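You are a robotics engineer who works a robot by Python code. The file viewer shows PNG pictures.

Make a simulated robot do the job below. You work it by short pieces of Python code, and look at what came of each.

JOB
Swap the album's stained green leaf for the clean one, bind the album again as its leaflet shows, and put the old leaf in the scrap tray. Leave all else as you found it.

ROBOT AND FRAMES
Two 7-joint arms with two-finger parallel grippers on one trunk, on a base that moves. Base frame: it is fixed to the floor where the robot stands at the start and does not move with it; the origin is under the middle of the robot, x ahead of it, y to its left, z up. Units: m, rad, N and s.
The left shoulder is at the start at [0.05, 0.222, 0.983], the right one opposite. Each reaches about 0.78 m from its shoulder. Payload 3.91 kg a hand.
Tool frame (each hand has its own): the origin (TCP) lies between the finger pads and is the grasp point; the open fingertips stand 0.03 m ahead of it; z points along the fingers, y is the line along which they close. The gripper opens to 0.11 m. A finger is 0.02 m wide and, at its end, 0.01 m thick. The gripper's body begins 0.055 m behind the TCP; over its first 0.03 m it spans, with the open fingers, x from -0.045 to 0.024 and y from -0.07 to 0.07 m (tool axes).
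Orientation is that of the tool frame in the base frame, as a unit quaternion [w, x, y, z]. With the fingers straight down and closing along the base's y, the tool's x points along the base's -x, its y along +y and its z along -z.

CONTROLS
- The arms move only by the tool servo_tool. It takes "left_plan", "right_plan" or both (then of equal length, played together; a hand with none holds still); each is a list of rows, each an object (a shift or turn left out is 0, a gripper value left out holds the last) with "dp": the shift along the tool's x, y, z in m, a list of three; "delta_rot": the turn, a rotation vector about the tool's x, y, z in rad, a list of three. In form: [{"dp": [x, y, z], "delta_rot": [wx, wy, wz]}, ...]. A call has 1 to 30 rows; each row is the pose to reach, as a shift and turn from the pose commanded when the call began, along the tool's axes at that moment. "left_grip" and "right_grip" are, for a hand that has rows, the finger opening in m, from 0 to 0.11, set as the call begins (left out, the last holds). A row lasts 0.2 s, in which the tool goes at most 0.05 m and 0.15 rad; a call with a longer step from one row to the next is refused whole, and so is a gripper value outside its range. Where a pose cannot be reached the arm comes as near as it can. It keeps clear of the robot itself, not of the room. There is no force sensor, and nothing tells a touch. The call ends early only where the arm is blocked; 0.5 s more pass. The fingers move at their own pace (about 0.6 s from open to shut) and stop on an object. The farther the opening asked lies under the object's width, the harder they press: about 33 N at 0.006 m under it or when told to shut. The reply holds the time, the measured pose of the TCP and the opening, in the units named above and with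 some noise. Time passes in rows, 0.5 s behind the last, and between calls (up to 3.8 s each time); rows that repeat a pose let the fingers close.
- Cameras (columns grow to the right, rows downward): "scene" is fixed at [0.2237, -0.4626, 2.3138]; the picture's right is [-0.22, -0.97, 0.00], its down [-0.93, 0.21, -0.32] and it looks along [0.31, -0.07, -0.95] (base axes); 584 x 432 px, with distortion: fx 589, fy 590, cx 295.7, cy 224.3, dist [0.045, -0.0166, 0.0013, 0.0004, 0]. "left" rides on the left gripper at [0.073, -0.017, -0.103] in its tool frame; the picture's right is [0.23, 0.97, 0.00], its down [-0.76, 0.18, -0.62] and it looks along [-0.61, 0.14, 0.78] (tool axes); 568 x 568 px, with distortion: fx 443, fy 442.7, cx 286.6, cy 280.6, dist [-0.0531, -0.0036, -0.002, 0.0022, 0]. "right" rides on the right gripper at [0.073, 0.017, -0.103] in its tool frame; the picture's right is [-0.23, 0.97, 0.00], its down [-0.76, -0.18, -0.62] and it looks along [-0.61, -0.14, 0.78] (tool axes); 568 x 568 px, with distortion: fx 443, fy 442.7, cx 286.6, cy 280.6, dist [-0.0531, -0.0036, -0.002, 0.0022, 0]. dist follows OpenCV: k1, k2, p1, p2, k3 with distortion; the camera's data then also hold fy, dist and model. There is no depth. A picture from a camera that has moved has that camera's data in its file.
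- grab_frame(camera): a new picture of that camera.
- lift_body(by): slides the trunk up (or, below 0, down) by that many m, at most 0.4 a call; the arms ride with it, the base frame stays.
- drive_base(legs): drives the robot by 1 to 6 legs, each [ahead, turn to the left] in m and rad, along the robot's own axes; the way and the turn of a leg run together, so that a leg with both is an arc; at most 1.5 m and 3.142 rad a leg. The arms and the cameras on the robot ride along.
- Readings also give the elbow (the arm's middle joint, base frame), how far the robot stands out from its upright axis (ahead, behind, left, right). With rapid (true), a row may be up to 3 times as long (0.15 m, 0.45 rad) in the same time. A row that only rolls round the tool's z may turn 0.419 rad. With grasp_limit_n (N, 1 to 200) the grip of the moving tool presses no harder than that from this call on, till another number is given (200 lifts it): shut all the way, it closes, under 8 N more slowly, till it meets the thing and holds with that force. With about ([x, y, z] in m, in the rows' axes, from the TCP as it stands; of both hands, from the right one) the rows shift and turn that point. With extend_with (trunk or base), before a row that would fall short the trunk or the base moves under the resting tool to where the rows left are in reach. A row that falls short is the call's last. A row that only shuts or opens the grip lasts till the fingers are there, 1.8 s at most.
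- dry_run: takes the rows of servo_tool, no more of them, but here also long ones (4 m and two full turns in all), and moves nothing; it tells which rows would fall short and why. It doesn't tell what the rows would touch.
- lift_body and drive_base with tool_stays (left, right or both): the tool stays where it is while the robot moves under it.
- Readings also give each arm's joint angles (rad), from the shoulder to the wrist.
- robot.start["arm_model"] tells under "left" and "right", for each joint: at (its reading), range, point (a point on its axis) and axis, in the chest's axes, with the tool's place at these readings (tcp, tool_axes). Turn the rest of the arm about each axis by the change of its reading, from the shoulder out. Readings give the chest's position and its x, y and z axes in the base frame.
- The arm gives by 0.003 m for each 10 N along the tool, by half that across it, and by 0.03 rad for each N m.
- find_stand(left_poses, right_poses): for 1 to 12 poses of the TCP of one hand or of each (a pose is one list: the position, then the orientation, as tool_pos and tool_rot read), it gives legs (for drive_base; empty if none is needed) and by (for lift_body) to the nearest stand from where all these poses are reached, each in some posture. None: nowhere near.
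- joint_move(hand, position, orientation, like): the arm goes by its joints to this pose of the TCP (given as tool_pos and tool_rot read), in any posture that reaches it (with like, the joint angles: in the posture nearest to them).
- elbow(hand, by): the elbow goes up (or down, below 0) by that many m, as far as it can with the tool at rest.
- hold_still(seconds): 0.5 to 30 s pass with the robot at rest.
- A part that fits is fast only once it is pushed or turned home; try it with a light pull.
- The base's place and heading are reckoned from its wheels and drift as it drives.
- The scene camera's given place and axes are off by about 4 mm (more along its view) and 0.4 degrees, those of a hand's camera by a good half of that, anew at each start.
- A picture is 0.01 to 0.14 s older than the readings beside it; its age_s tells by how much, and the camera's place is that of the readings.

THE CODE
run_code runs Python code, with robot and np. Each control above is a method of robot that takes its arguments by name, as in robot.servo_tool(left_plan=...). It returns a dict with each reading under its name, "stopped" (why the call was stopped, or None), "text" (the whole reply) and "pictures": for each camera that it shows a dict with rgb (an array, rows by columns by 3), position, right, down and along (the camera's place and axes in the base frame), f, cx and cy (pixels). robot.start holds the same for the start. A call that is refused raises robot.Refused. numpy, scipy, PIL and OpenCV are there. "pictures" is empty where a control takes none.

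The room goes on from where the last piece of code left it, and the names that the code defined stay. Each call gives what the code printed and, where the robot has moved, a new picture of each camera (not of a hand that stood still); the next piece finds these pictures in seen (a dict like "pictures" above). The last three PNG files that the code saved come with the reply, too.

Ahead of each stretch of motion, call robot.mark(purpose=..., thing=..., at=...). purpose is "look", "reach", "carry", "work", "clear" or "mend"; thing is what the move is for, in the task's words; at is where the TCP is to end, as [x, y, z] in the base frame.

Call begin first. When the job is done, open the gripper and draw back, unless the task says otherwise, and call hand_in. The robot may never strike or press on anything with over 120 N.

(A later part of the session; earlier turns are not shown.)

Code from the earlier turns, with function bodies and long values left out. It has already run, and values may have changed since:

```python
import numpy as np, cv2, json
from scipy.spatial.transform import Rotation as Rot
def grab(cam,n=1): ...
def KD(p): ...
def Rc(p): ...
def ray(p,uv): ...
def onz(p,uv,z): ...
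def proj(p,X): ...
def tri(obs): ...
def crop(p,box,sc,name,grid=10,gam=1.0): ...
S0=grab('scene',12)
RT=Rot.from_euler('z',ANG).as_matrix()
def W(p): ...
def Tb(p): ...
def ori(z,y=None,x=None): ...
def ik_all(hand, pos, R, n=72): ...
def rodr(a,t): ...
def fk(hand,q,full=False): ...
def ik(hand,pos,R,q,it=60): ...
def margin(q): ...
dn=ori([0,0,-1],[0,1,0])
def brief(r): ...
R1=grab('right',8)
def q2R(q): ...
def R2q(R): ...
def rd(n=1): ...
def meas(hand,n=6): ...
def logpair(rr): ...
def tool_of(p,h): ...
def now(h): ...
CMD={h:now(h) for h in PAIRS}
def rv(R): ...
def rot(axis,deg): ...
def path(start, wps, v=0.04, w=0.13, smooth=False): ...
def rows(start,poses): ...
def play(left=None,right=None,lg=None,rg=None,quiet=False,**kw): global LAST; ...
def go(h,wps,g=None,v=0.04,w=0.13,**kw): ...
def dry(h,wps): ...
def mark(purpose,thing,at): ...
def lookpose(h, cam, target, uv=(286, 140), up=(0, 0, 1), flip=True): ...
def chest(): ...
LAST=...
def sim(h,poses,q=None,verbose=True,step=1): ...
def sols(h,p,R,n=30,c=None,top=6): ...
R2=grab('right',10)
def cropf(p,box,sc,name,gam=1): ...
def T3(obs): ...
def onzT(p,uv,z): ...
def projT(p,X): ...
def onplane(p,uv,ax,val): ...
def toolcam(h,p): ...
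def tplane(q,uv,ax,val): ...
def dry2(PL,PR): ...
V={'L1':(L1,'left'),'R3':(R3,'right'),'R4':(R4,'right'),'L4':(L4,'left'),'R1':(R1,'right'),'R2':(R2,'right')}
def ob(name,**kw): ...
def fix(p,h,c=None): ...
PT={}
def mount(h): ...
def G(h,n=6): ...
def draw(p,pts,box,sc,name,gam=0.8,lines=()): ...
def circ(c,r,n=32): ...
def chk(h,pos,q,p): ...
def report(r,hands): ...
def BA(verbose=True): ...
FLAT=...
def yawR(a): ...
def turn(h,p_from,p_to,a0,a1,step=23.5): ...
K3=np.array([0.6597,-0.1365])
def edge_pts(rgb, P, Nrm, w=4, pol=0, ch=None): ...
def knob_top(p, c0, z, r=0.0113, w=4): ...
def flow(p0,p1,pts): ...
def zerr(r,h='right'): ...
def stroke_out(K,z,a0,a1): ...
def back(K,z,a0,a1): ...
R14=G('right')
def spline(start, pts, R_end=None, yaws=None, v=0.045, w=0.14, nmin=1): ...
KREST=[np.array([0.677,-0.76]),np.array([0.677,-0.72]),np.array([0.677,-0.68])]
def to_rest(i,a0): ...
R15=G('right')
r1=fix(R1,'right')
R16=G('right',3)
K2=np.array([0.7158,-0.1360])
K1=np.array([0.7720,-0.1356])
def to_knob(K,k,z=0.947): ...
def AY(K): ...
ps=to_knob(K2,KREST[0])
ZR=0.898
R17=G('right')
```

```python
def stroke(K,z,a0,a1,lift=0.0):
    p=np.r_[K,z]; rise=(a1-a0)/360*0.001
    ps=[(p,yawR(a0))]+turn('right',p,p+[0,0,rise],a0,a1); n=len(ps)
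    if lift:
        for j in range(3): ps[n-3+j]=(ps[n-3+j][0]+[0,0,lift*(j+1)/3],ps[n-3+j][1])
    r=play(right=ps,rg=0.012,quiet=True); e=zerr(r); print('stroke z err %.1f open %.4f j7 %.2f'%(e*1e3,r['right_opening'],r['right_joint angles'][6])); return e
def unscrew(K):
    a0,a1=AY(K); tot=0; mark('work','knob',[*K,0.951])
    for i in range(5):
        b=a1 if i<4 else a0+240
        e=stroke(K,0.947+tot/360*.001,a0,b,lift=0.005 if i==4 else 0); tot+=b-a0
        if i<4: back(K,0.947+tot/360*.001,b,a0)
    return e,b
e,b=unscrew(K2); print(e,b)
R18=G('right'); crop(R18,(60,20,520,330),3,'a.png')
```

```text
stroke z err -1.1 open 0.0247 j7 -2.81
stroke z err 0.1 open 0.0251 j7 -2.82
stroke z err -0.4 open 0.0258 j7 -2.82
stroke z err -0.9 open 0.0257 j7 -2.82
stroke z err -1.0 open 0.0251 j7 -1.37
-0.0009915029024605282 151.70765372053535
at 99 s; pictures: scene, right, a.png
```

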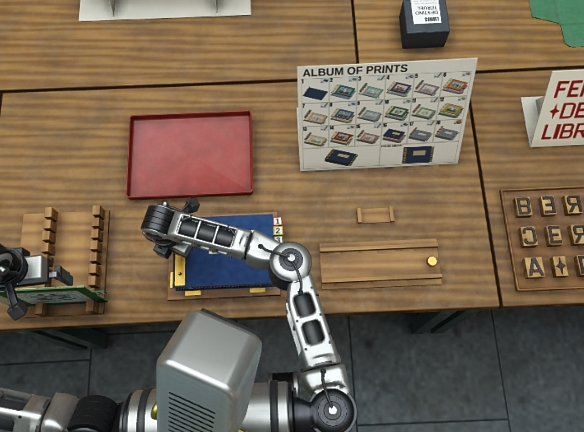

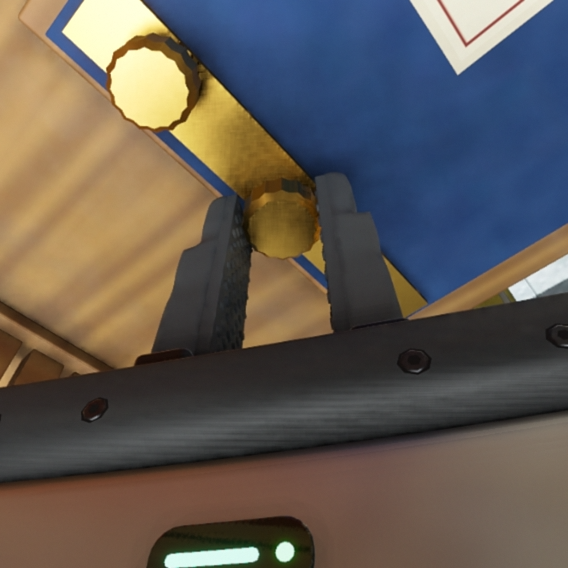

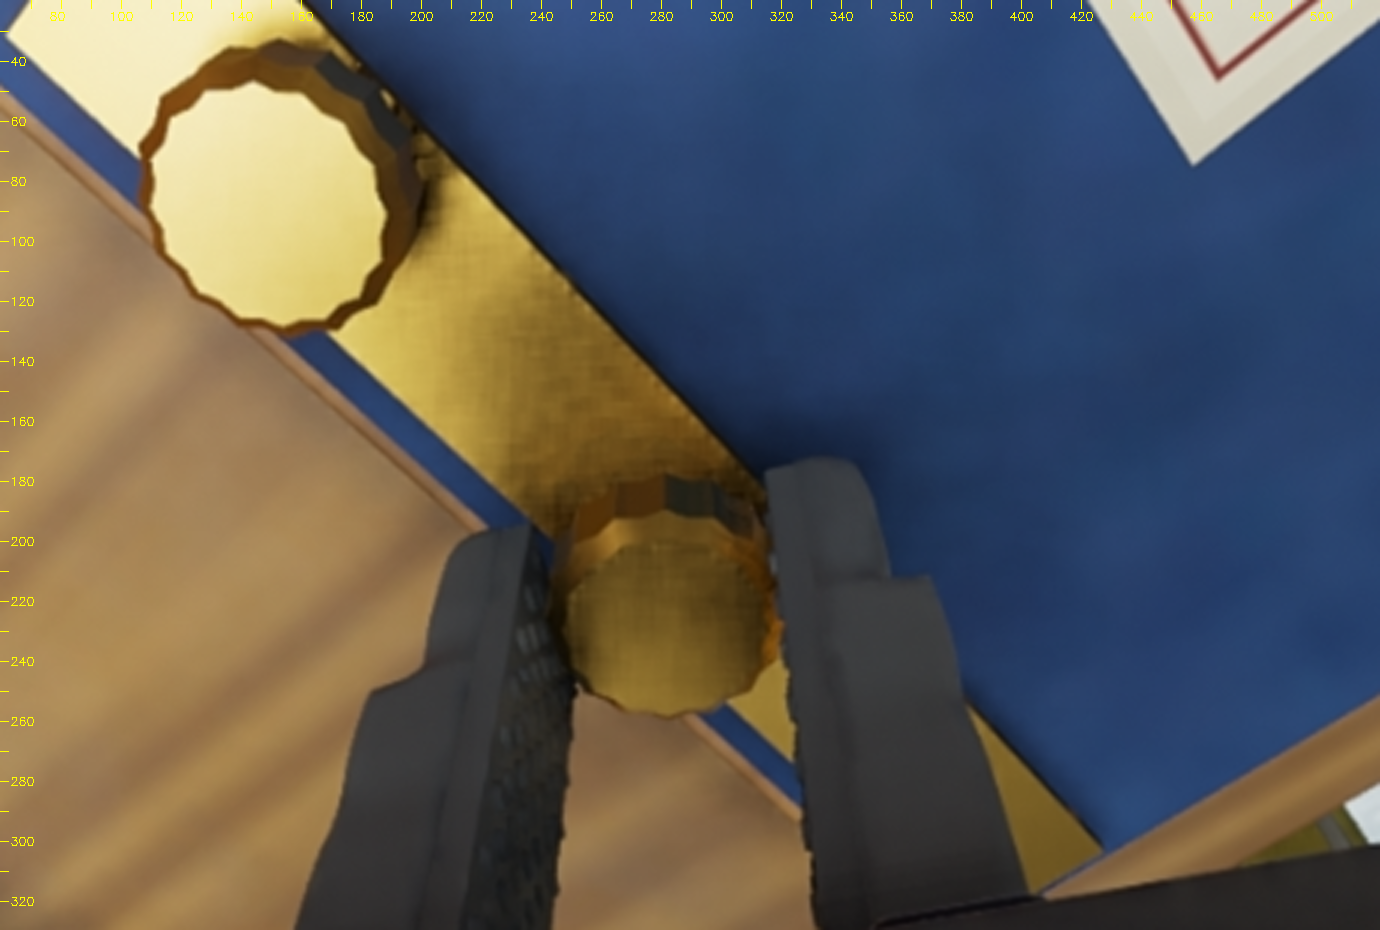

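```python
def carry_knob(K,i,a):
    k=KREST[i]; mark('carry','knob',[*k,ZR])
    ps=path(CMD['right'],[(np.r_[K,0.968],None,0.012)])
    ps+=spline(ps[-1],[np.r_[K-[0,0.05],0.988],np.r_[k+[0,0.12],0.975],np.r_[k,0.925]],yaws=(a,90))
    ps+=path(ps[-1],[(np.r_[k,ZR+0.004],None,0.012),(np.r_[k,ZR],None,0.004)])
    play(right=ps); A=G('right',3)
    mark('clear','knob',[*k,0.925])
    go('right',[(None,None)],g=0.036,quiet=True); B=G('right',3)
    print(knob_top(A,k,0.879),knob_top(B,k,0.879)); return B
KB={0:R16}
KB[1]=carry_knob(K2,1,b)
ps=to_knob(K1,KREST[1]); 
print(len(ps),robot.dry_run(right_plan=rows(CMD['right'],ps[::2]+ps[-1:]))['text']); sim('right',ps,step=6)
```

```text
t=103.2
 right cmd [ 0.677 -0.72   0.898] err pic [-0.8 -0.2 -0.4] rd [-1.  -0.4 -0.9] rot [-0.   0.1  0.1] open 0.0251 q [ 1.23  1.4  -1.38  1.6   1.51 -1.42 -1.35]
(array([ 0.6764, -0.7193,  0.879 ]), np.float64(0.011180426448085291), array([281.5647, 229.9248])) (array([ 0.6765, -0.7193,  0.879 ]), np.float64(0.011161293911893584), array([281.8184, 229.9231]))
30 right hand would fall short: row 14, 15, 16 (row 14: joint 7 at its end (1 is at the shoulder); short by 0.004 m and 0.436 rad; another posture of the arm reaches the last pose; with extend_with the robot looks for a place from which the rows are in reach)
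0 [ 0.677 -0.72   0.912] e0.0000 [ 1.25  1.4  -1.37  1.61  1.51 -1.46 -1.35] elbow [ 0.39 -0.76  1.13]
6 [ 0.677 -0.615  0.985] e0.0000 [ 1.39  1.29 -1.28  1.86  1.56 -1.7  -0.32] elbow [ 0.43 -0.75  1.14]
12 [ 0.706 -0.47   0.988] e0.0000 [ 1.43  0.89 -1.3   1.85  1.53 -1.75  0.87] elbow [ 0.53 -0.69  1.13]
18 [ 0.75  -0.328  0.99 ] e0.0000 [ 1.47  0.42 -1.34  1.52  1.47 -1.76  1.83] elbow [ 0.6  -0.57  1.13]
24 [ 0.772 -0.182  0.989] e0.0000 [ 1.51 -0.09 -1.36  0.98  1.4  -1.72  2.6 ] elbow [ 0.62 -0.42  1.14]
29 [ 0.772 -0.136  0.947] e0.0001 [ 1.46 -0.28 -1.39  0.72  1.35 -1.63  2.81] elbow [ 0.6  -0.37  1.12]
at 104 s; pictures: scene, right
```

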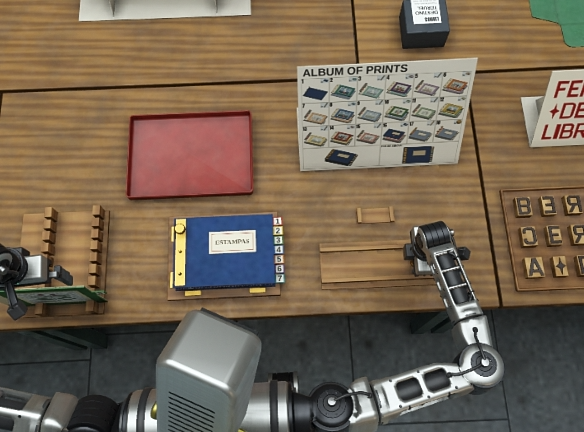

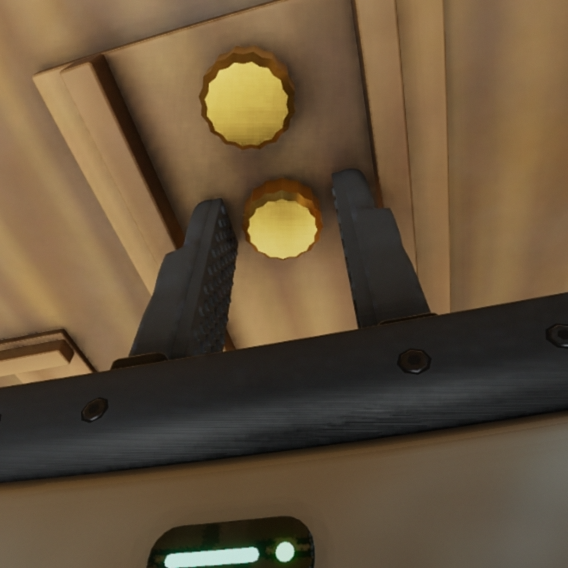

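```python
t=robot.dry_run(right_plan=rows(CMD['right'],ps))['text']; print(t)
def rows_u(start,poses):
    rs=rows(start,poses); prev=np.zeros(3)
    for r_ in rs:
        v=np.array(r_['delta_rot']); n=np.linalg.norm(v)
        if n>1e-6:
            alt=v*(n-2*np.pi)/n
            if np.linalg.norm(alt-prev)<np.linalg.norm(v-prev): v=alt
        r_['delta_rot']=[float(x) for x in v]; prev=v
    return rs
t=robot.dry_run(right_plan=rows_u(CMD['right'],ps))['text']; print(t)
```

```text
right hand would fall short: row 26, 27, 28, 29, 30 (row 26: joint 7 at its end (1 is at the shoulder); short by 0.002 m and 0.541 rad; another posture of the arm reaches the last pose; with extend_with the robot looks for a place from which the rows are in reach)
every row is in reach
at 104 s; pictures: scene
```

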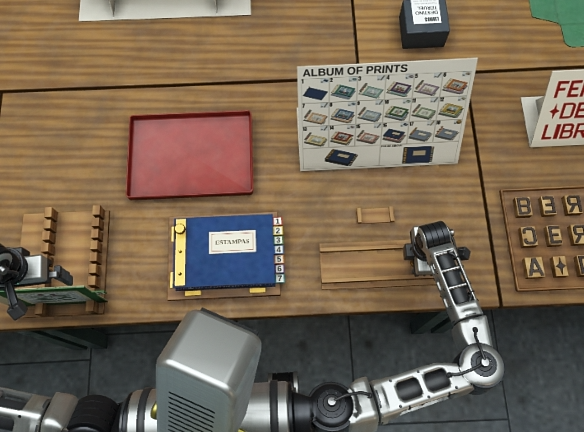

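```python
rows_w=rows
def rows(start,poses):
    rs=rows_w(start,poses); prev=np.zeros(3)
    for r_ in rs:
        v=np.array(r_['delta_rot']); n=np.linalg.norm(v)
        if n>1e-6:
            alt=v*(n-2*np.pi)/n
            if np.linalg.norm(alt-prev)<np.linalg.norm(v-prev): v=alt
        r_['delta_rot']=[float(x) for x in v]; prev=v
    return rs
mark('reach','knob',[*K1,0.947])
play(right=ps)
R19=G('right'); print(knob_top(R19,K1,0.9276)); crop(R19,(0,60,460,360),3,'a.png')
```

```text
t=110.2
 right cmd [ 0.772  -0.1356  0.947 ] err pic [ 0.5 -0.9 -0.4] rd [ 0.3 -0.6 -0.4] rot [-0.2  0.1  0.2] open 0.0363 q [ 1.47 -0.27 -1.42  0.73  1.38 -1.62  2.82]
(array([ 0.7721, -0.1372,  0.9276]), np.float64(0.011157537750657462), array([281.7393, 228.8816]))
at 110 s; pictures: scene, right, a.png
```

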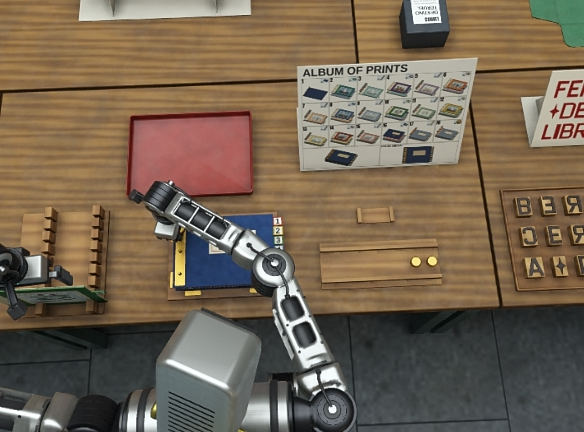

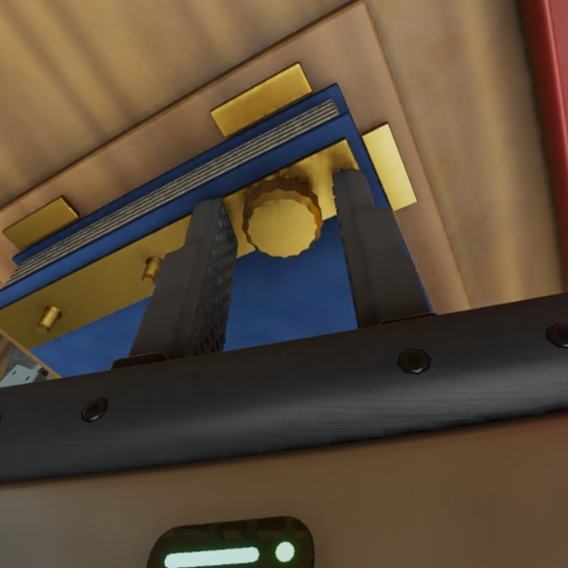

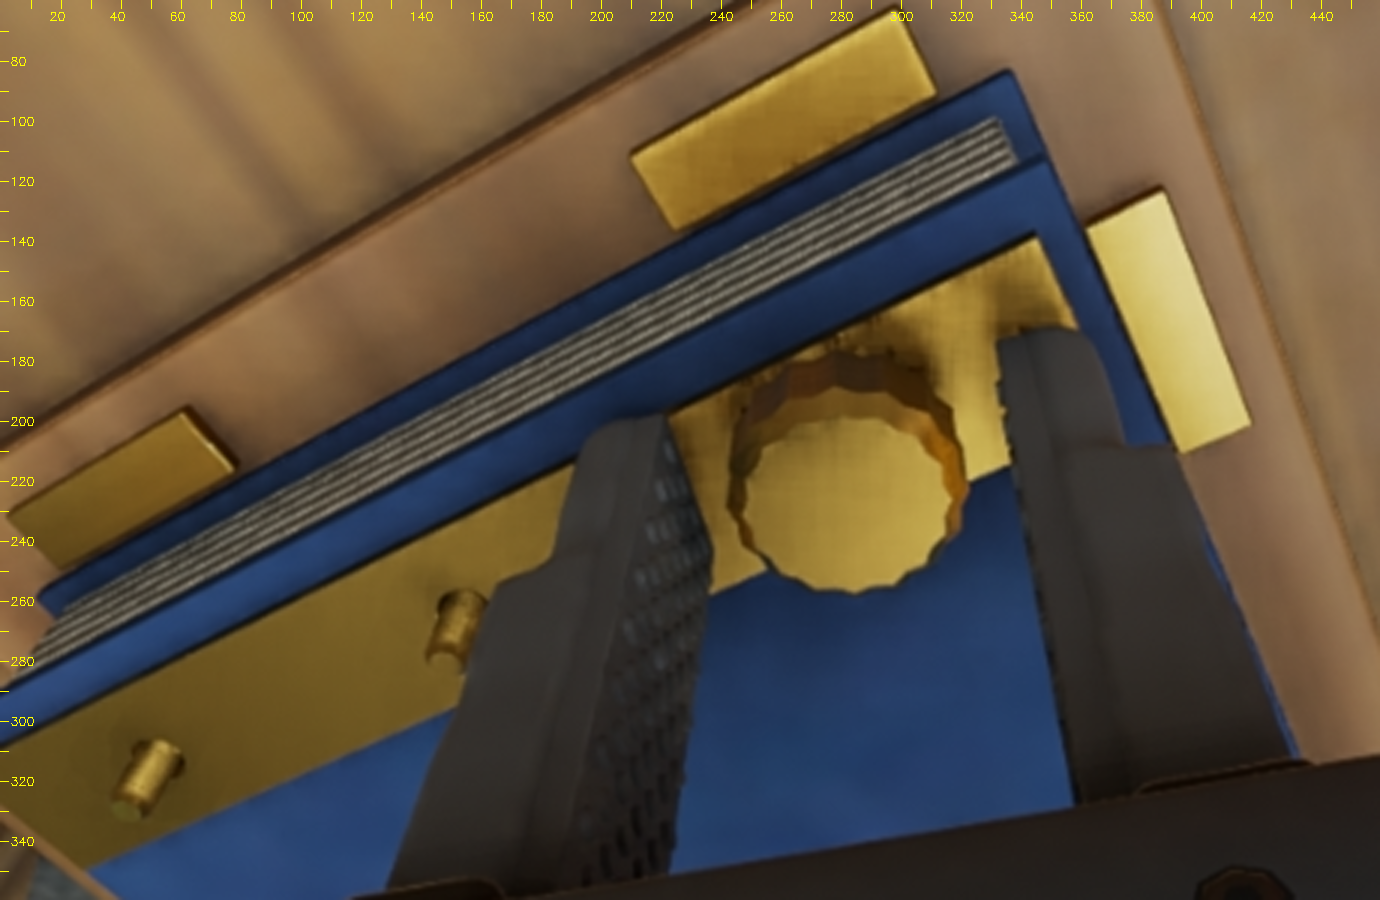

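```python
e,b=unscrew(K1); print(e,b)
if e>-0.003:
    R20=G('right',3)
    KB[2]=carry_knob(K1,2,b)
```

```text
stroke z err -0.8 open 0.0248 j7 -2.82
stroke z err -1.2 open 0.0244 j7 -2.82
stroke z err -0.3 open 0.0250 j7 -2.82
stroke z err -0.9 open 0.0255 j7 -2.82
stroke z err -0.7 open 0.0257 j7 -1.37
-0.0007076396663021622 136.52123453124605
t=146.3
 right cmd [ 0.677 -0.68   0.898] err pic [-0.4 -1.7 -1.2] rd [-0.6  0.2  0.7] rot [-0.3 -0.   0.1] open 0.0257 q [ 1.12  1.36 -1.28  1.7   1.46 -1.43 -1.22]
(array([ 0.6766, -0.6808,  0.879 ]), np.float64(0.01105063665153868), array([282.3037, 231.2543])) (array([ 0.6774, -0.6792,  0.879 ]), np.float64(0.01109027783330572), array([282.1007, 233.2865]))
at 147 s; pictures: scene, right
```

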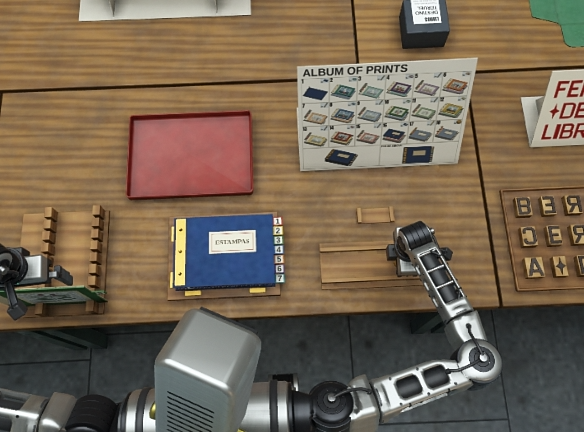

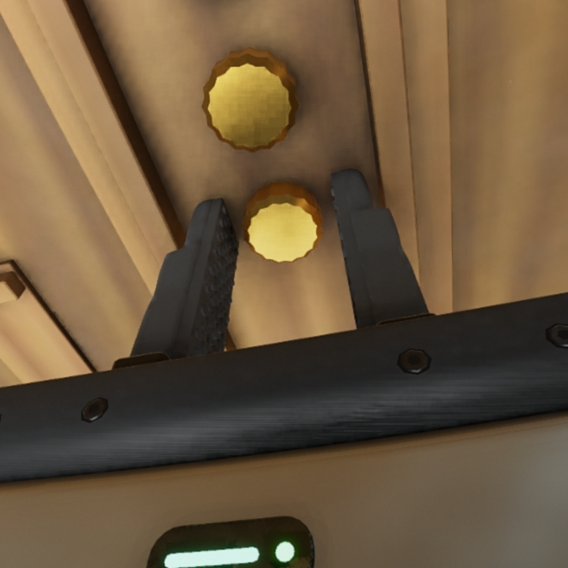

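```python
S2=grab('scene',10)
crop(S2,(370,210,470,310),10,'a.png',gam=0.7)
crop(S2,(0,230,100,330),10,'b.png',gam=0.7)
crop(S2,(150,195,300,310),8,'c.png')
```

```text
at 147 s; pictures: a.png, b.png, c.png
```

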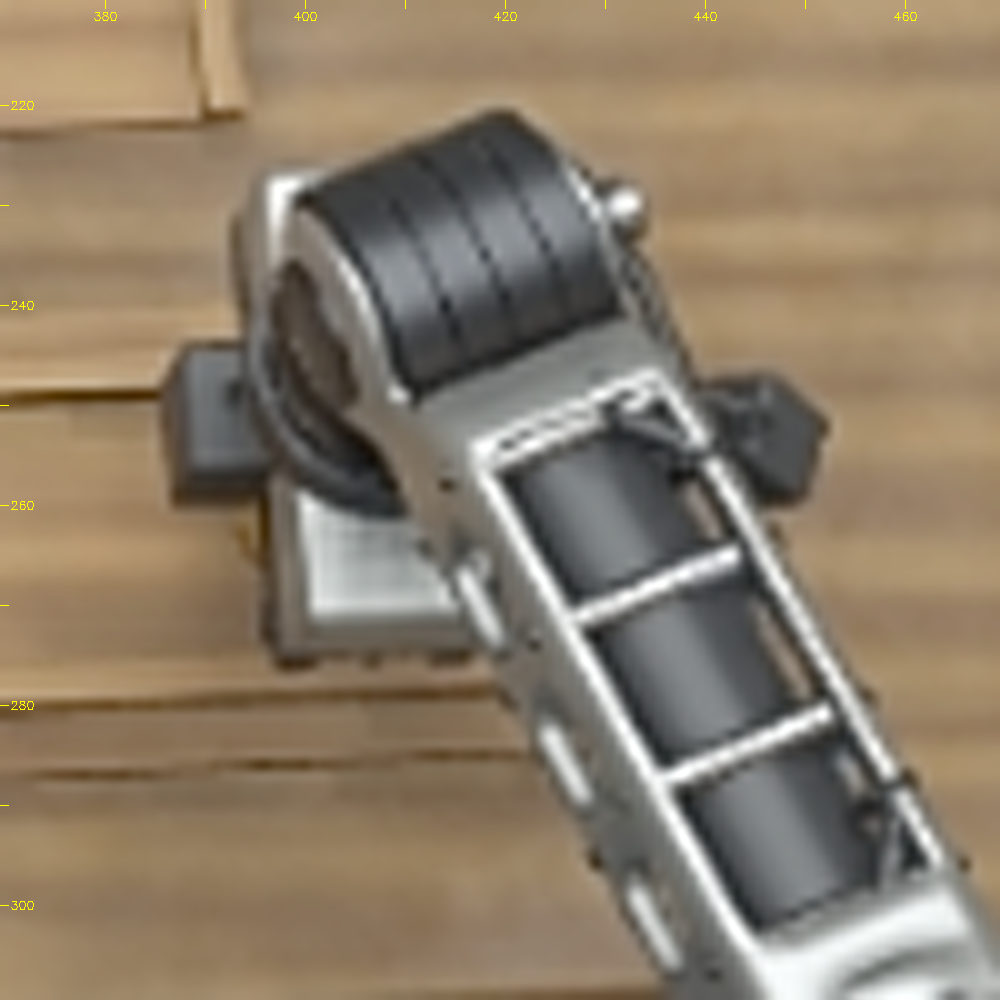

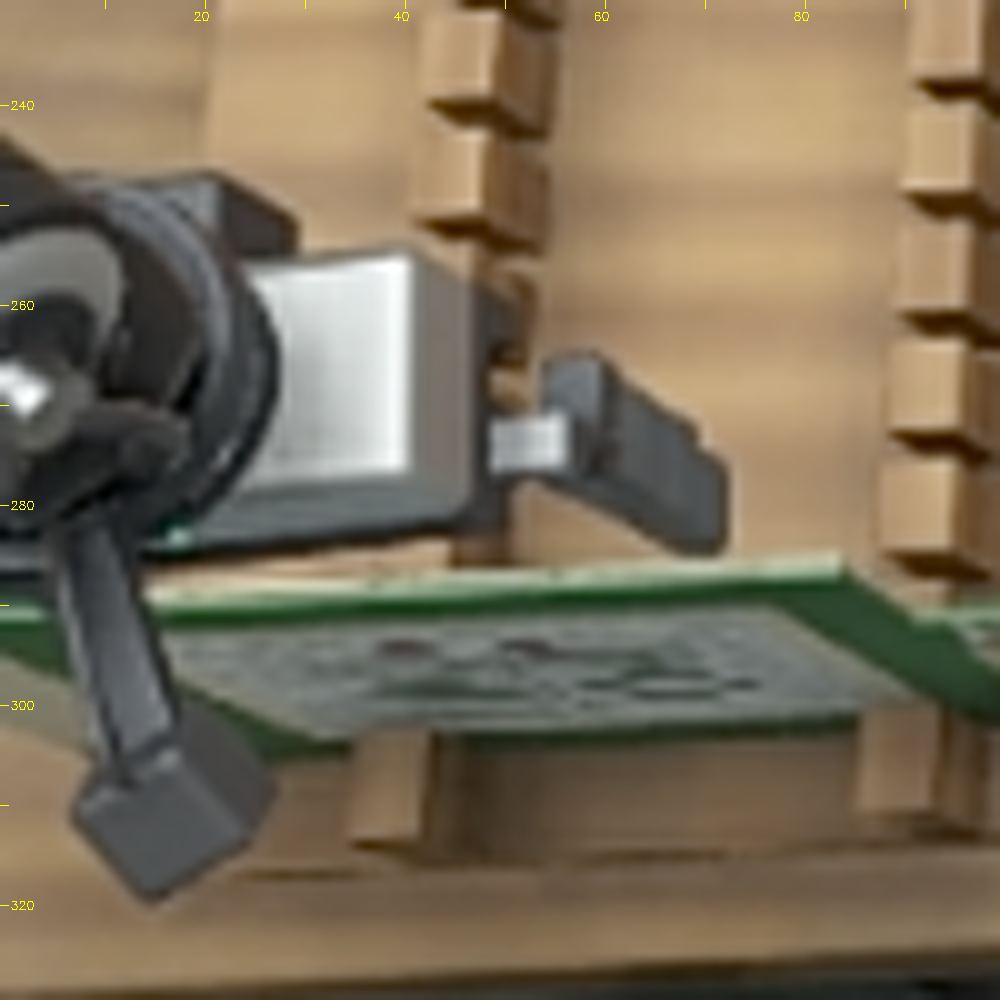

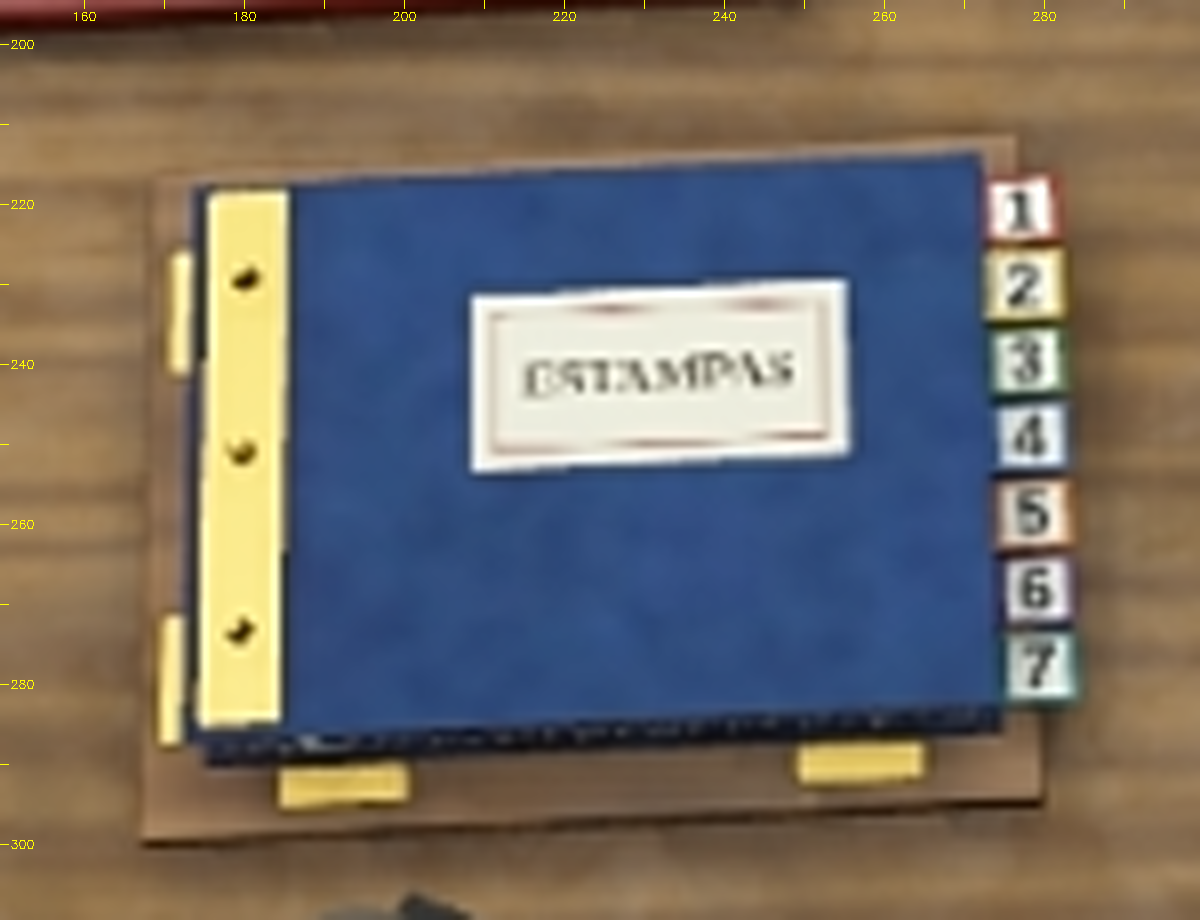

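```python
def hand_pts(h,w):
    sy=1 if h=='right' else -1; P=[]
    for s in(1,-1):
        for x in(.01,-.01): P+=[(x,s*w/2,.03),(x,s*(w/2+.01),.03),(x,s*(w/2+.015),.004),(x,s*(w/2+.015),-.055)]
        for x in(.024,-.024): P+=[(x,s*.056,-.055),(x,s*.056,-.09)]
        P+=[(-.045,s*.016,-.055),(-.045,s*.016,-.09)]
        for z in(-.09,-.15,-.23): P+=[(s*.038,0,z),(0,s*.038,z)]
    for a in(-.018,.025):
        for b in(-.018,.018):
            for c in(-.028,.012): P.append((.073+a,sy*.017+b,-.103+c))
    return np.array(P)
def jsim(h,q0,q1,w=0.08,n=10):
    c,Rch=chest(); HP=hand_pts(h,w)
    for t in np.linspace(0,1,n+1):
        q=np.array(q0)+(np.array(q1)-q0)*t; p,R,P,A=fk(h,q,True); p=Rch@p+c;R=Rch@R; X=p+HP@R.T
        print('%.1f'%t,p.round(3),'zdir',R[:,2].round(2),'minz %.3f maxu %.3f'%(X[:,2].min(),X[:,0].max()),'elbow',(Rch@P[3]+c).round(2))
def solve(h,p,R,q):
    c,Rch=chest(); q,e=ik(h,Rch.T@(np.array(p)-c),Rch.T@R,q); return q,e
AL=8.0
def tabR(al): 
    t=np.radians(al); return ori([0,np.cos(t),-np.sin(t)],x=[1,0,0])
Rh=tabR(AL); print(Rh)
qs=solve('right',(0.677,-0.66,1.0),yawR(90),LAST['right_joint angles'])[0]
ss=sols('right',(0.765,-0.45,1.0),Rh,n=60,top=14)
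```

```text
[[ 1.      0.      0.    ]
 [ 0.     -0.1392  0.9903]
 [ 0.     -0.9903 -0.1392]]
   [ 1.31  1.   -1.63  1.31 -0.1   1.21 -0.27] m0.80 elbow [ 0.5  -0.71  1.11]
   [ 1.19  1.   -1.43  1.31 -0.22  1.22 -0.2 ] m0.79 elbow [ 0.49 -0.71  1.1 ]
   [ 1.11  0.99 -1.31  1.31 -0.29  1.23 -0.15] m0.78 elbow [ 0.49 -0.71  1.08]
   [ 1.    0.97 -1.13  1.31 -0.4   1.25 -0.08] m0.76 elbow [ 0.49 -0.71  1.07]
   [ 0.96  0.95 -1.06  1.31 -0.44  1.26 -0.06] m0.74 elbow [ 0.49 -0.7   1.06]
   [ 0.88  0.92 -0.92  1.31 -0.53  1.29 -0.  ] m0.72 elbow [ 0.48 -0.7   1.05]
   [ 0.87  0.92 -0.91  1.31 -0.54  1.29  0.  ] m0.72 elbow [ 0.48 -0.7   1.05]
   [ 0.72  0.82 -0.61  1.31 -0.75  1.38  0.12] m0.63 elbow [ 0.48 -0.68  1.01]
   [ 1.56  0.96 -2.02  1.31  0.14  1.21 -0.43] m0.54 elbow [ 0.51 -0.71  1.15]
   [ 0.61  0.63 -0.25  1.31 -1.04  1.55  0.26] m0.46 elbow [ 0.48 -0.64  0.97]
   [ 0.59  0.56 -0.15  1.31 -1.13  1.61  0.29] m0.40 elbow [ 0.48 -0.63  0.96]
   [ 0.58  0.52 -0.09  1.31 -1.18  1.65  0.31] m0.36 elbow [ 0.49 -0.62  0.95]
   [ 0.58  0.48 -0.04  1.31 -1.23  1.68  0.32] m0.32 elbow [ 0.49 -0.61  0.95]
   [ 0.58  0.43  0.03  1.31 -1.3   1.74  0.34] m0.27 elbow [ 0.49 -0.59  0.94]
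at 147 s; pictures: none, as the robot has not moved
```

```python
qs=solve('right',(0.677,-0.68,0.96),yawR(90),LAST['right_joint angles'])[0]
PRE=np.array([0.765,-0.435,0.985])
q1=solve('right',PRE,Rh,[1.19,1.0,-1.43,1.31,-0.22,1.22,-0.2])[0]; print(qs,q1)
jsim('right',qs,q1)
r2=fix(R2,'right')
print(T3([(r2,(541,6)),(r1,(496,289))]),T3([(r2,(69,14)),(r1,(178,342))]))
for uv in[(126,315),(300,313)]: print(onplane(r2,uv,0,1.0),onplane(r2,uv,0,1.05))
print(onzT(S0,(297,66),1.1),onzT(S0,(297,66),1.13))
```

```text
[ 1.2248  1.3849 -1.2072  1.7398  1.5129 -1.6041 -1.2138] [ 1.1609  0.9665 -1.439   1.3146 -0.2207  1.1793 -0.2225]
0.0 [ 0.677 -0.68   0.96 ] zdir [-0.  0. -1.] minz 0.930 maxu 0.733 elbow [ 0.4  -0.76  1.14]
0.1 [ 0.742 -0.687  0.955] zdir [ 0.28 -0.05 -0.96] minz 0.912 maxu 0.800 elbow [ 0.41 -0.76  1.14]
0.2 [ 0.802 -0.688  0.964] zdir [ 0.54 -0.08 -0.84] minz 0.912 maxu 0.861 elbow [ 0.42 -0.75  1.13]
0.3 [ 0.852 -0.679  0.985] zdir [ 0.75 -0.06 -0.66] minz 0.927 maxu 0.908 elbow [ 0.43 -0.75  1.13]
0.4 [ 0.889 -0.657  1.01 ] zdir [ 0.89  0.04 -0.45] minz 0.951 maxu 0.938 elbow [ 0.44 -0.74  1.12]
0.5 [ 0.908 -0.622  1.033] zdir [ 0.95  0.19 -0.25] minz 0.977 maxu 0.952 elbow [ 0.45 -0.74  1.12]
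0.6 [ 0.91  -0.577  1.048] zdir [ 0.91  0.4  -0.1 ] minz 0.993 maxu 0.946 elbow [ 0.46 -0.73  1.11]
0.7 [ 0.894 -0.528  1.051] zdir [ 0.79  0.62 -0.01] minz 0.995 maxu 0.924 elbow [ 0.47 -0.73  1.1 ]
0.8 [ 0.862 -0.483  1.04 ] zdir [0.58 0.82 0.  ] minz 0.982 maxu 0.891 elbow [ 0.48 -0.72  1.1 ]
0.9 [ 0.817 -0.45   1.016] zdir [ 0.31  0.95 -0.05] minz 0.961 maxu 0.884 elbow [ 0.49 -0.71  1.09]
1.0 [ 0.765 -0.435  0.985] zdir [ 0.    0.99 -0.14] minz 0.930 maxu 0.863 elbow [ 0.5  -0.71  1.09]
(array([ 0.9608, -0.4295,  0.8473]), [(np.float64(-0.4), np.float64(0.4)), (np.float64(0.1), np.float64(-0.3))]) (array([ 0.9558, -0.8671,  0.8553]), [(np.float64(1.4), np.float64(0.2)), (np.float64(-0.9), np.float64(-0.0))])
[ 1.     -0.8168  1.13  ] [ 1.05   -0.8353  1.1276]
[ 1.     -0.6565  1.1289] [ 1.05   -0.6552  1.1263]
[ 1.101  -0.4555  1.1   ] [ 1.0813 -0.4545  1.13  ]
at 147 s; pictures: none, as the robot has not moved
```

```python
def jmove(h,p,R,like):
    global LAST
    r=robot.joint_move(hand=h,position=[float(x) for x in W(p)],orientation=R2q(RT@R),like=[float(x) for x in like])
    LAST=r; CMD[h]=(np.array(p,float),R); report(r,[h]); return r
mark('clear','knob',[0.677,-0.68,0.97])
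go('right',[(np.array([0.677,-0.68,0.925]),None,0.03),(np.array([0.677,-0.67,0.97]),None)],quiet=True)
mark('reach','yellow leaf tab',PRE)
r=jmove('right',PRE,Rh,q1); print(r['text'][:200])
```

```text
t=151.9
 right cmd [ 0.765 -0.435  0.985] err pic [-0.8  1.7  0.8] rd [-0.5  0.6 -0.3] rot [-0.1  0.  -0.1] open 0.0356 q [ 1.19  0.97 -1.48  1.31 -0.2   1.18 -0.23]
time: 151.9
left_tool_pos: [0.6114, 0.0019, 1.14]
left_tool_rot: [0.002, 0.049, 0.999, -0.001]
left_opening: 0.11
left_joint angles: [2.314, 1.339, -1.798, 1.96, -1.213, 1.958, -2.403]
left_elbow: [0.
at 152 s; pictures: scene, right
```

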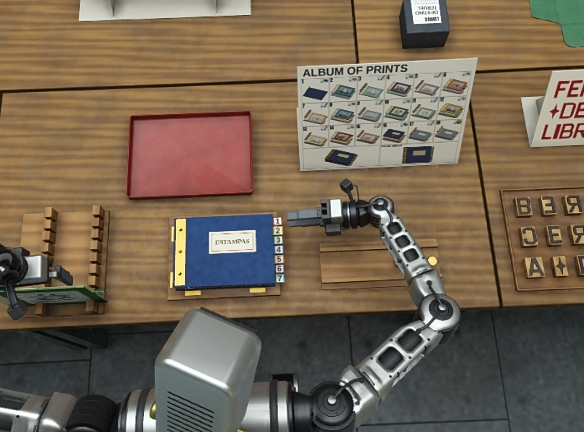

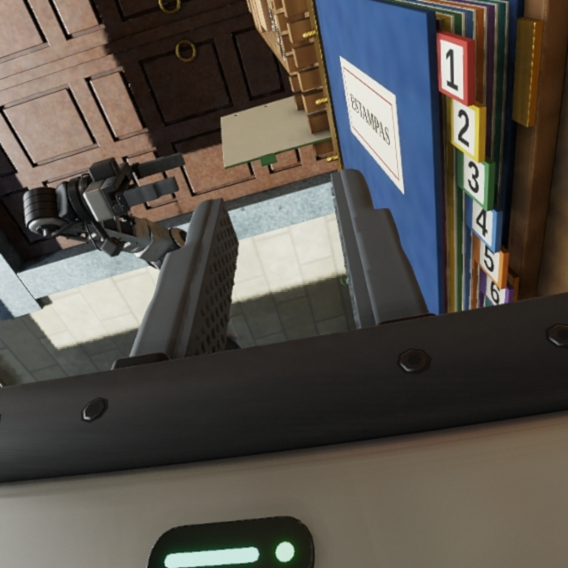

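```python
R21=G('right',8)
draw(R21,[PT[k] for k in PT],(410,0,568,260),5,'a.png')
draw(R21,[PT[k] for k in PT],(200,0,420,200),6,'b.png')
def stackR(al):   # columns: e_u, e_v, normal of the stack tipped by al (tab side up)
    return rot([1,0,0],-al)
PIV=np.array([0,-0.123,0.8975])
def onstack(u,d,h,al): return PIV+stackR(al)@np.array([u,-d,h])
def leftR(al,yaw): 
    return stackR(al)@ori(rot([0,0,1],yaw)@np.array([1.,0,0]),y=[0,0,1])
for yaw in (0,-10,-20):
    R=leftR(AL,yaw); p=onstack(0.653,0.137,0.0072,AL); print(yaw,p)
    sols('left',p,R,top=5); print(' back'); sols('left',p-0.065*R[:,2],R,top=5)
```

```text
0 [ 0.653  -0.2577  0.9237]
   [ 0.53  0.26 -1.55  1.96 -1.04 -1.61  0.02] m0.40 elbow [0.46 0.03 0.91]
   [-0.19 -0.01 -0.89  1.96 -1.49 -0.86 -0.23] m0.39 elbow [ 0.27 -0.05  0.86]
   [-0.35 -0.17 -0.75  1.96 -1.63 -0.62 -0.23] m0.23 elbow [ 0.23 -0.09  0.88]
   [-0.44 -0.27 -0.67  1.96 -1.74 -0.49 -0.2 ] m0.14 elbow [ 0.21 -0.12  0.9 ]
   [ 0.94  0.19 -1.94  1.96 -0.71 -1.93  0.3 ] m0.07 elbow [0.55 0.01 0.98]
 back
   [-0.4   0.01 -0.96  2.05 -1.7  -0.86 -0.15] m0.42 elbow [ 0.21 -0.04  0.88]
   [ 0.39  0.25 -1.63  2.05 -1.21 -1.69 -0.05] m0.32 elbow [0.43 0.03 0.89]
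   [-0.62 -0.17 -0.79  2.05 -1.97 -0.57 -0.03] m0.23 elbow [ 0.16 -0.1   0.91]
   [-0.68 -0.23 -0.75  2.05 -2.08 -0.49  0.04] m0.17 elbow [ 0.15 -0.11  0.93]
   [ 0.69  0.19 -1.89  2.05 -1.   -1.96  0.09] m0.04 elbow [0.5  0.01 0.93]
-10 [ 0.653  -0.2577  0.9237]
   [ 0.5   0.37 -1.52  2.02 -1.06 -1.38  0.05] m0.49 elbow [0.45 0.06 0.91]
   [-0.34 -0.06 -0.71  2.02 -1.43 -0.46 -0.32] m0.34 elbow [ 0.23 -0.06  0.87]
   [-0.39 -0.12 -0.66  2.02 -1.46 -0.38 -0.35] m0.28 elbow [ 0.22 -0.08  0.88]
   [-0.4  -0.14 -0.65  2.02 -1.47 -0.36 -0.36] m0.26 elbow [ 0.22 -0.08  0.88]
   [ 0.97  0.29 -1.98  2.02 -0.78 -1.76  0.33] m0.25 elbow [0.55 0.04 0.99]
 back
   [ 0.36  0.41 -1.6   2.14 -1.23 -1.46 -0.  ] m0.37 elbow [0.41 0.07 0.9 ]
   [-0.43  0.13 -0.87  2.14 -1.61 -0.63 -0.14] m0.37 elbow [ 0.2  -0.01  0.88]
   [-0.61 -0.05 -0.71  2.14 -1.81 -0.37 -0.07] m0.35 elbow [ 0.16 -0.06  0.91]
   [-0.77 -0.25 -0.59  2.14 -2.49 -0.15  0.49] m0.15 elbow [ 0.13 -0.12  0.94]
   [-0.77 -0.25 -0.59  2.14 -2.49 -0.15  0.49] m0.15 elbow [ 0.13 -0.12  0.94]
-20 [ 0.653  -0.2577  0.9237]
   [ 0.48  0.48 -1.48  2.06 -1.08 -1.14  0.1 ] m0.45 elbow [0.44 0.09 0.92]
   [-0.23  0.13 -0.75  2.07 -1.2  -0.42 -0.36] m0.45 elbow [ 0.26 -0.    0.87]
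   [-0.29  0.07 -0.69  2.07 -1.17 -0.34 -0.45] m0.45 elbow [ 0.25 -0.02  0.87]
   [ 0.83  0.45 -1.84  2.07 -0.95 -1.42  0.28] m0.45 elbow [0.52 0.09 0.97]
   [-0.35 -0.02 -0.62  2.07 -1.07 -0.24 -0.62] m0.38 elbow [ 0.23 -0.05  0.87]
 back
   [-0.68 -0.08 -0.53  2.2   0.79  0.01 -2.61] m0.32 elbow [ 0.15 -0.06  0.92]
   [-0.68 -0.08 -0.52  2.2   0.1   0.01 -1.92] m0.32 elbow [ 0.14 -0.07  0.92]
   [ 0.72  0.52 -1.93  2.2  -1.11 -1.52  0.22] m0.32 elbow [0.49 0.1  0.95]
   [-0.4   0.28 -0.81  2.2  -1.47 -0.47 -0.12] m0.32 elbow [0.22 0.04 0.89]
   [ 0.35  0.57 -1.56  2.2  -1.24 -1.22  0.09] m0.32 elbow [0.4  0.12 0.91]
at 152 s; pictures: a.png, b.png
```

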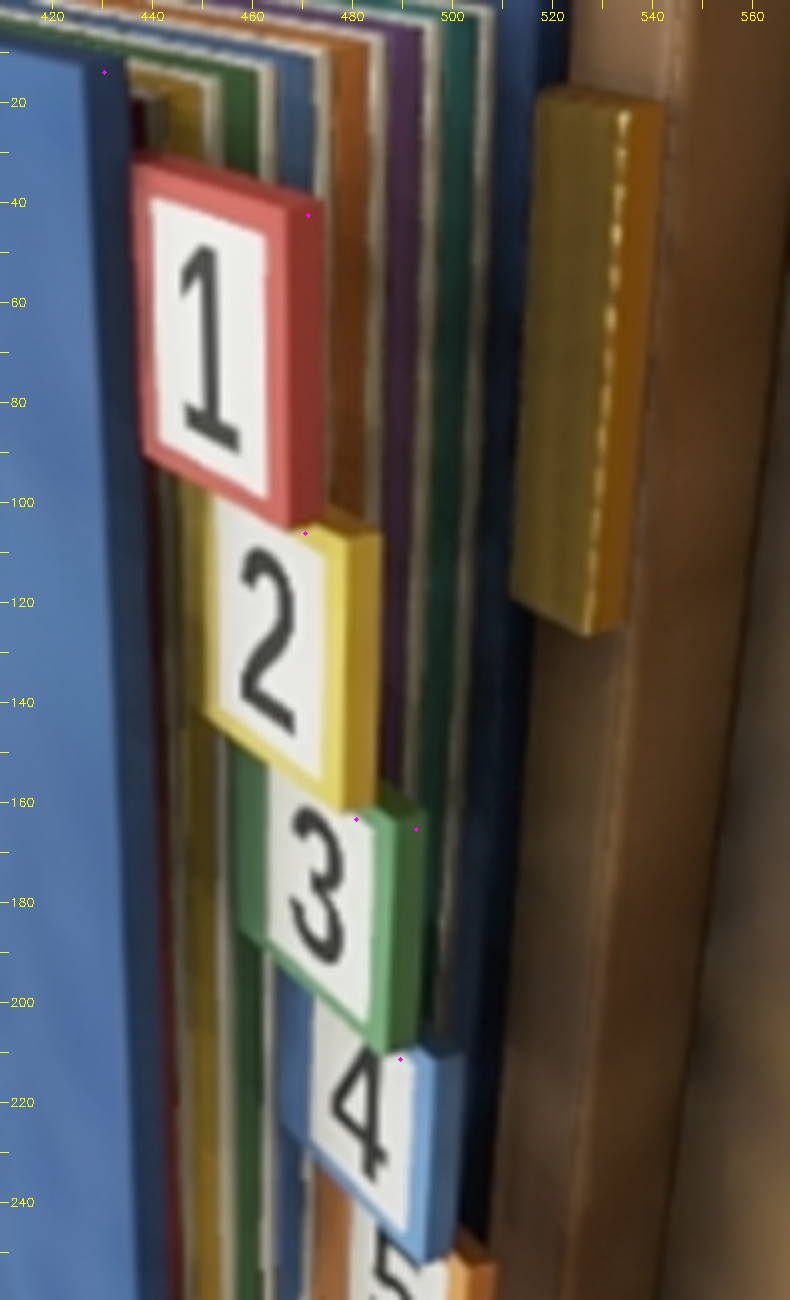

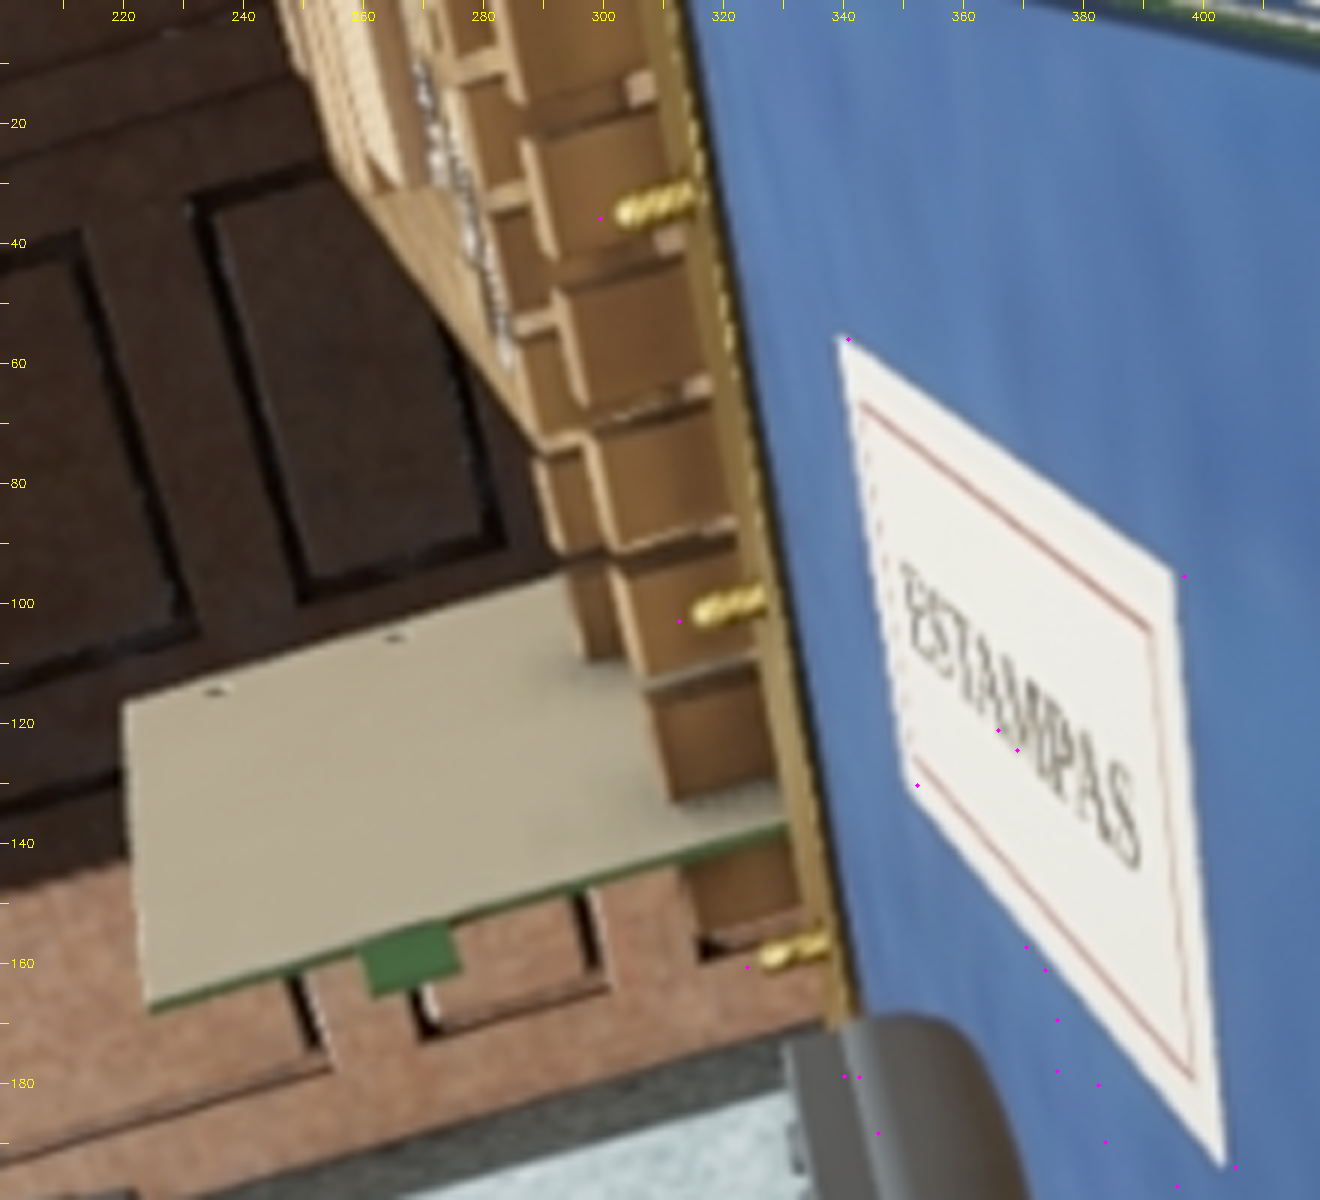

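```python
V['R21']=(R21['raw'],'right');V['R14']=(R14['raw'],'right');V['R17']=(R17['raw'],'right');V['R19']=(R19['raw'],'right');V['R18']=(R18['raw'],'right')
for k,uv in {'tab1 F':(466.5,41.5),'tab1 N':(466.5,105.7),'tab2 N':(477,162.3),'tab3 N':(486,210.5),'tab3 F':(488.5,164),'cover FR':(426.3,12.5),'label FL':(339,55.3),'label FR':(395.3,94.7),'label NR':(403.5,194),'label NL':(350.5,130.5)}.items(): ob(k,R21=uv)
ob('p3',R21=(327.5,159.2),R14=(275.3,155.9),R17=(128,251),R19=(42.5,330))
ob('bar NL',R14=(218,181)); ob('cover NL',R14=(204,177)); ob('stop3a',R14=(199.3,120.3),R17=(76.7,132),R19=(2.3,232)); ob('stop3c',R14=(218.3,133.3),R17=(88.7,157.7),R19=(20.5,249.7)); ob('stop3d',R14=(261,66.7),R17=(175,136.7),R19=(77.5,217)); ob('stop3b',R17=(165.7,109.7),R19=(61,196.5))
ob('bar NR',R17=(82.3,273),R19=(29,349)); ob('k1',R17=(457.3,196),R19=(281.7,228.9),R18=(150.5,86.5)); ob('k2',R17=(283.1,230)); ob('label NL',R18=(457.3,74.7))
ob('stop4c',R17=(372,93.7),R19=(225,136.7)); ob('stop4d',R17=(475.3,72.3),R19=(311.3,90.3)); ob('back FL',R17=(500.3,75),R19=(337.5,84.5))
ob('leaf TRb',L4=(149,114),R21=(224.3,165.5)); ob('rtab T',L4=(121,60.5),R21=(261.5,165.7)); ob('rtab B',L4=(133,52),R21=(276.3,161.5))
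ob('t3 nr',L4=(209,143.5),R21=(307.3,112)); ob('t3 fr',L4=(203,170.5),R21=(303.5,94.5)); ob('t4 nr',L4=(202,177.7),R21=(303,91)); ob('t4 fr',L4=(196,202),R21=(299,71.7)); ob('t5 nr',L4=(194.5,208.5),R21=(297.5,67))
FLAT[-2]+=['stop4c','stop4d']; FLAT[4]+=['back FL']; FLAT.append(['t3 nr','t3 fr','t4 nr','t4 fr','t5 nr'])
BA()
```

```text
left [-0.4762  1.0947  3.7508 11.7408  2.7711 -1.1441] right [ 0.5933  1.1782 -3.5329  2.6475  4.733   4.1491] finger [ 9.5703 28.9687  0.652 ] rms 1.210310324805447
L1 [ 0.1  0.9  0.4 -5.8 -0.3  0.2] tool [ 0.6134 -0.2602  1.2231]
R3 [-0.7 -0.5  0.4 -1.1 -0.5 -0. ] tool [ 0.6586 -0.4817  0.9516]
R4 [-0.5 -0.2 -1.2  1.4  0.5  0.1] tool [ 0.6617 -0.1358  1.0016]
L4 [ 0.4 -0.4  1.1 60.   1.   0.1] tool [0.5958 0.1084 1.1351]
R1 [-0.  -0.1  0.1  0.1 -0.2 -0.2] tool [ 0.6194 -0.6393  1.1825]
R6 [ 0.5  0.4 -0.2  0.5  0.3 -1.7] tool [ 0.6605 -0.1365  0.9463]
R7 [-0.4 -0.3 -1.2  0.7  0.9  0.5] tool [ 0.6595 -0.136   0.9468]
R8 [ 0.3  0.6 -0.   0.1 -0.   3.1] tool [ 0.6595 -0.1377  0.9471]
R21 [ 0.7  0.4 -0.4 -0.2 -0.7 -3.8] tool [ 0.764  -0.434   0.9853]
R14 [-0.3  0.6 -0.1 -0.1  0.   1.4] tool [ 0.6594 -0.1407  0.9943]
R17 [ 0.1 -0.4  0.4 -0.1  0.5 -0.1] tool [ 0.7154 -0.136   0.9464]
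R19 [-0.7 -0.5  0.3 -1.3 -1.6  0. ] tool [ 0.7717 -0.136   0.9461]
R18 [-0.2  1.3 -0.1 -0.7 -0.1  0.1] tool [ 0.7152 -0.1365  0.9559]
cover NR [ 0.6283 -0.3662  0.9108]
cover FR [ 0.8052 -0.3643  0.9108]
cover NL [ 0.6268 -0.1192  0.9107]
label NR [ 0.7085 -0.3218  0.9117]
label FR [ 0.7644 -0.3214  0.9118]
label NL [ 0.7083 -0.2063  0.9118]
label FL [ 0.7635 -0.2049  0.9119]
tab7 N [ 0.6358 -0.3901  0.8805]
tab7 F [ 0.6573 -0.3905  0.8808]
tab3 N [ 0.7296 -0.3893  0.8983]
tab3 F [ 0.7511 -0.3896  0.8983]
tab1 N [ 0.7763 -0.3889  0.9073]
tab1 F [ 0.7979 -0.3888  0.9073]
tab2 N [ 0.753  -0.3892  0.9029]
back NR [ 0.6284 -0.3657  0.8751]
back NL [ 0.627  -0.1192  0.8749]
k3 [ 0.6598 -0.1367  0.9287]
k2 [ 0.7158 -0.1363  0.9287]
k1 [ 0.7716 -0.1361  0.9287]
bar NL [ 0.6307 -0.1249  0.9137]
bar NR [ 0.631  -0.149   0.9137]
stop1a [ 0.6147 -0.1823  0.8753]
stop1b [ 0.6144 -0.1428  0.8753]
stop2a [ 0.6157 -0.3422  0.8753]
railF n [ 0.7128 -0.4819  0.878 ]
railF f [ 0.7223 -0.4816  0.8781]
railN f [ 0.6425 -0.482   0.8781]
stop3a [ 0.6356 -0.106   0.8753]
stop3b [ 0.6749 -0.1056  0.8753]
stop3c [ 0.6357 -0.1173  0.8754]
stop3d [ 0.6748 -0.1168  0.8753]
stop1c [ 0.6259 -0.1822  0.8753]
stop1d [ 0.6254 -0.1429  0.8753]
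base NL [ 0.6064 -0.0986  0.8704]
p3 [ 0.6597 -0.1368  0.9245]
stop4c [ 0.7554 -0.1161  0.8753]
stop4d [ 0.7946 -0.1157  0.8753]
back FL [ 0.8043 -0.1184  0.875 ]
leaf TRb [0.5977 0.0456 1.0427]
rtab T [0.5912 0.0172 0.9936]
rtab B [0.5898 0.0173 0.9734]
t3 nr [0.6481 0.0639 0.9112]
t3 fr [0.6702 0.0641 0.9112]
t4 nr [0.6759 0.0645 0.9112]
t4 fr [0.6982 0.0643 0.9112]
t5 nr [0.7042 0.0643 0.9112]
  big ('cover NL', 'R4') [-1.2134  0.4148]
  big ('bar NR', 'R7') [-0.8938 -0.2728]
  big ('back NL', 'R8') [-0.9435  0.4269]
  big ('leaf TRb', 'R21') [0.5382 9.816 ]
  big ('rtab T', 'R21') [ 0.3446 12.4086]
  big ('rtab B', 'R21') [ 0.3264 13.5057]
  big ('t3 nr', 'R21') [-0.7846 -1.9356]
  big ('t4 nr', 'R21') [-0.7756 -1.8198]
  big ('k2', 'R17') [ 0.1011 -2.0261]
  big ('stop3b', 'R19') [-0.1221  0.9221]
  big ('right', -1, 1, 0.11) [-0.3544 -1.0142]
at 152 s; pictures: none, as the robot has not moved
```

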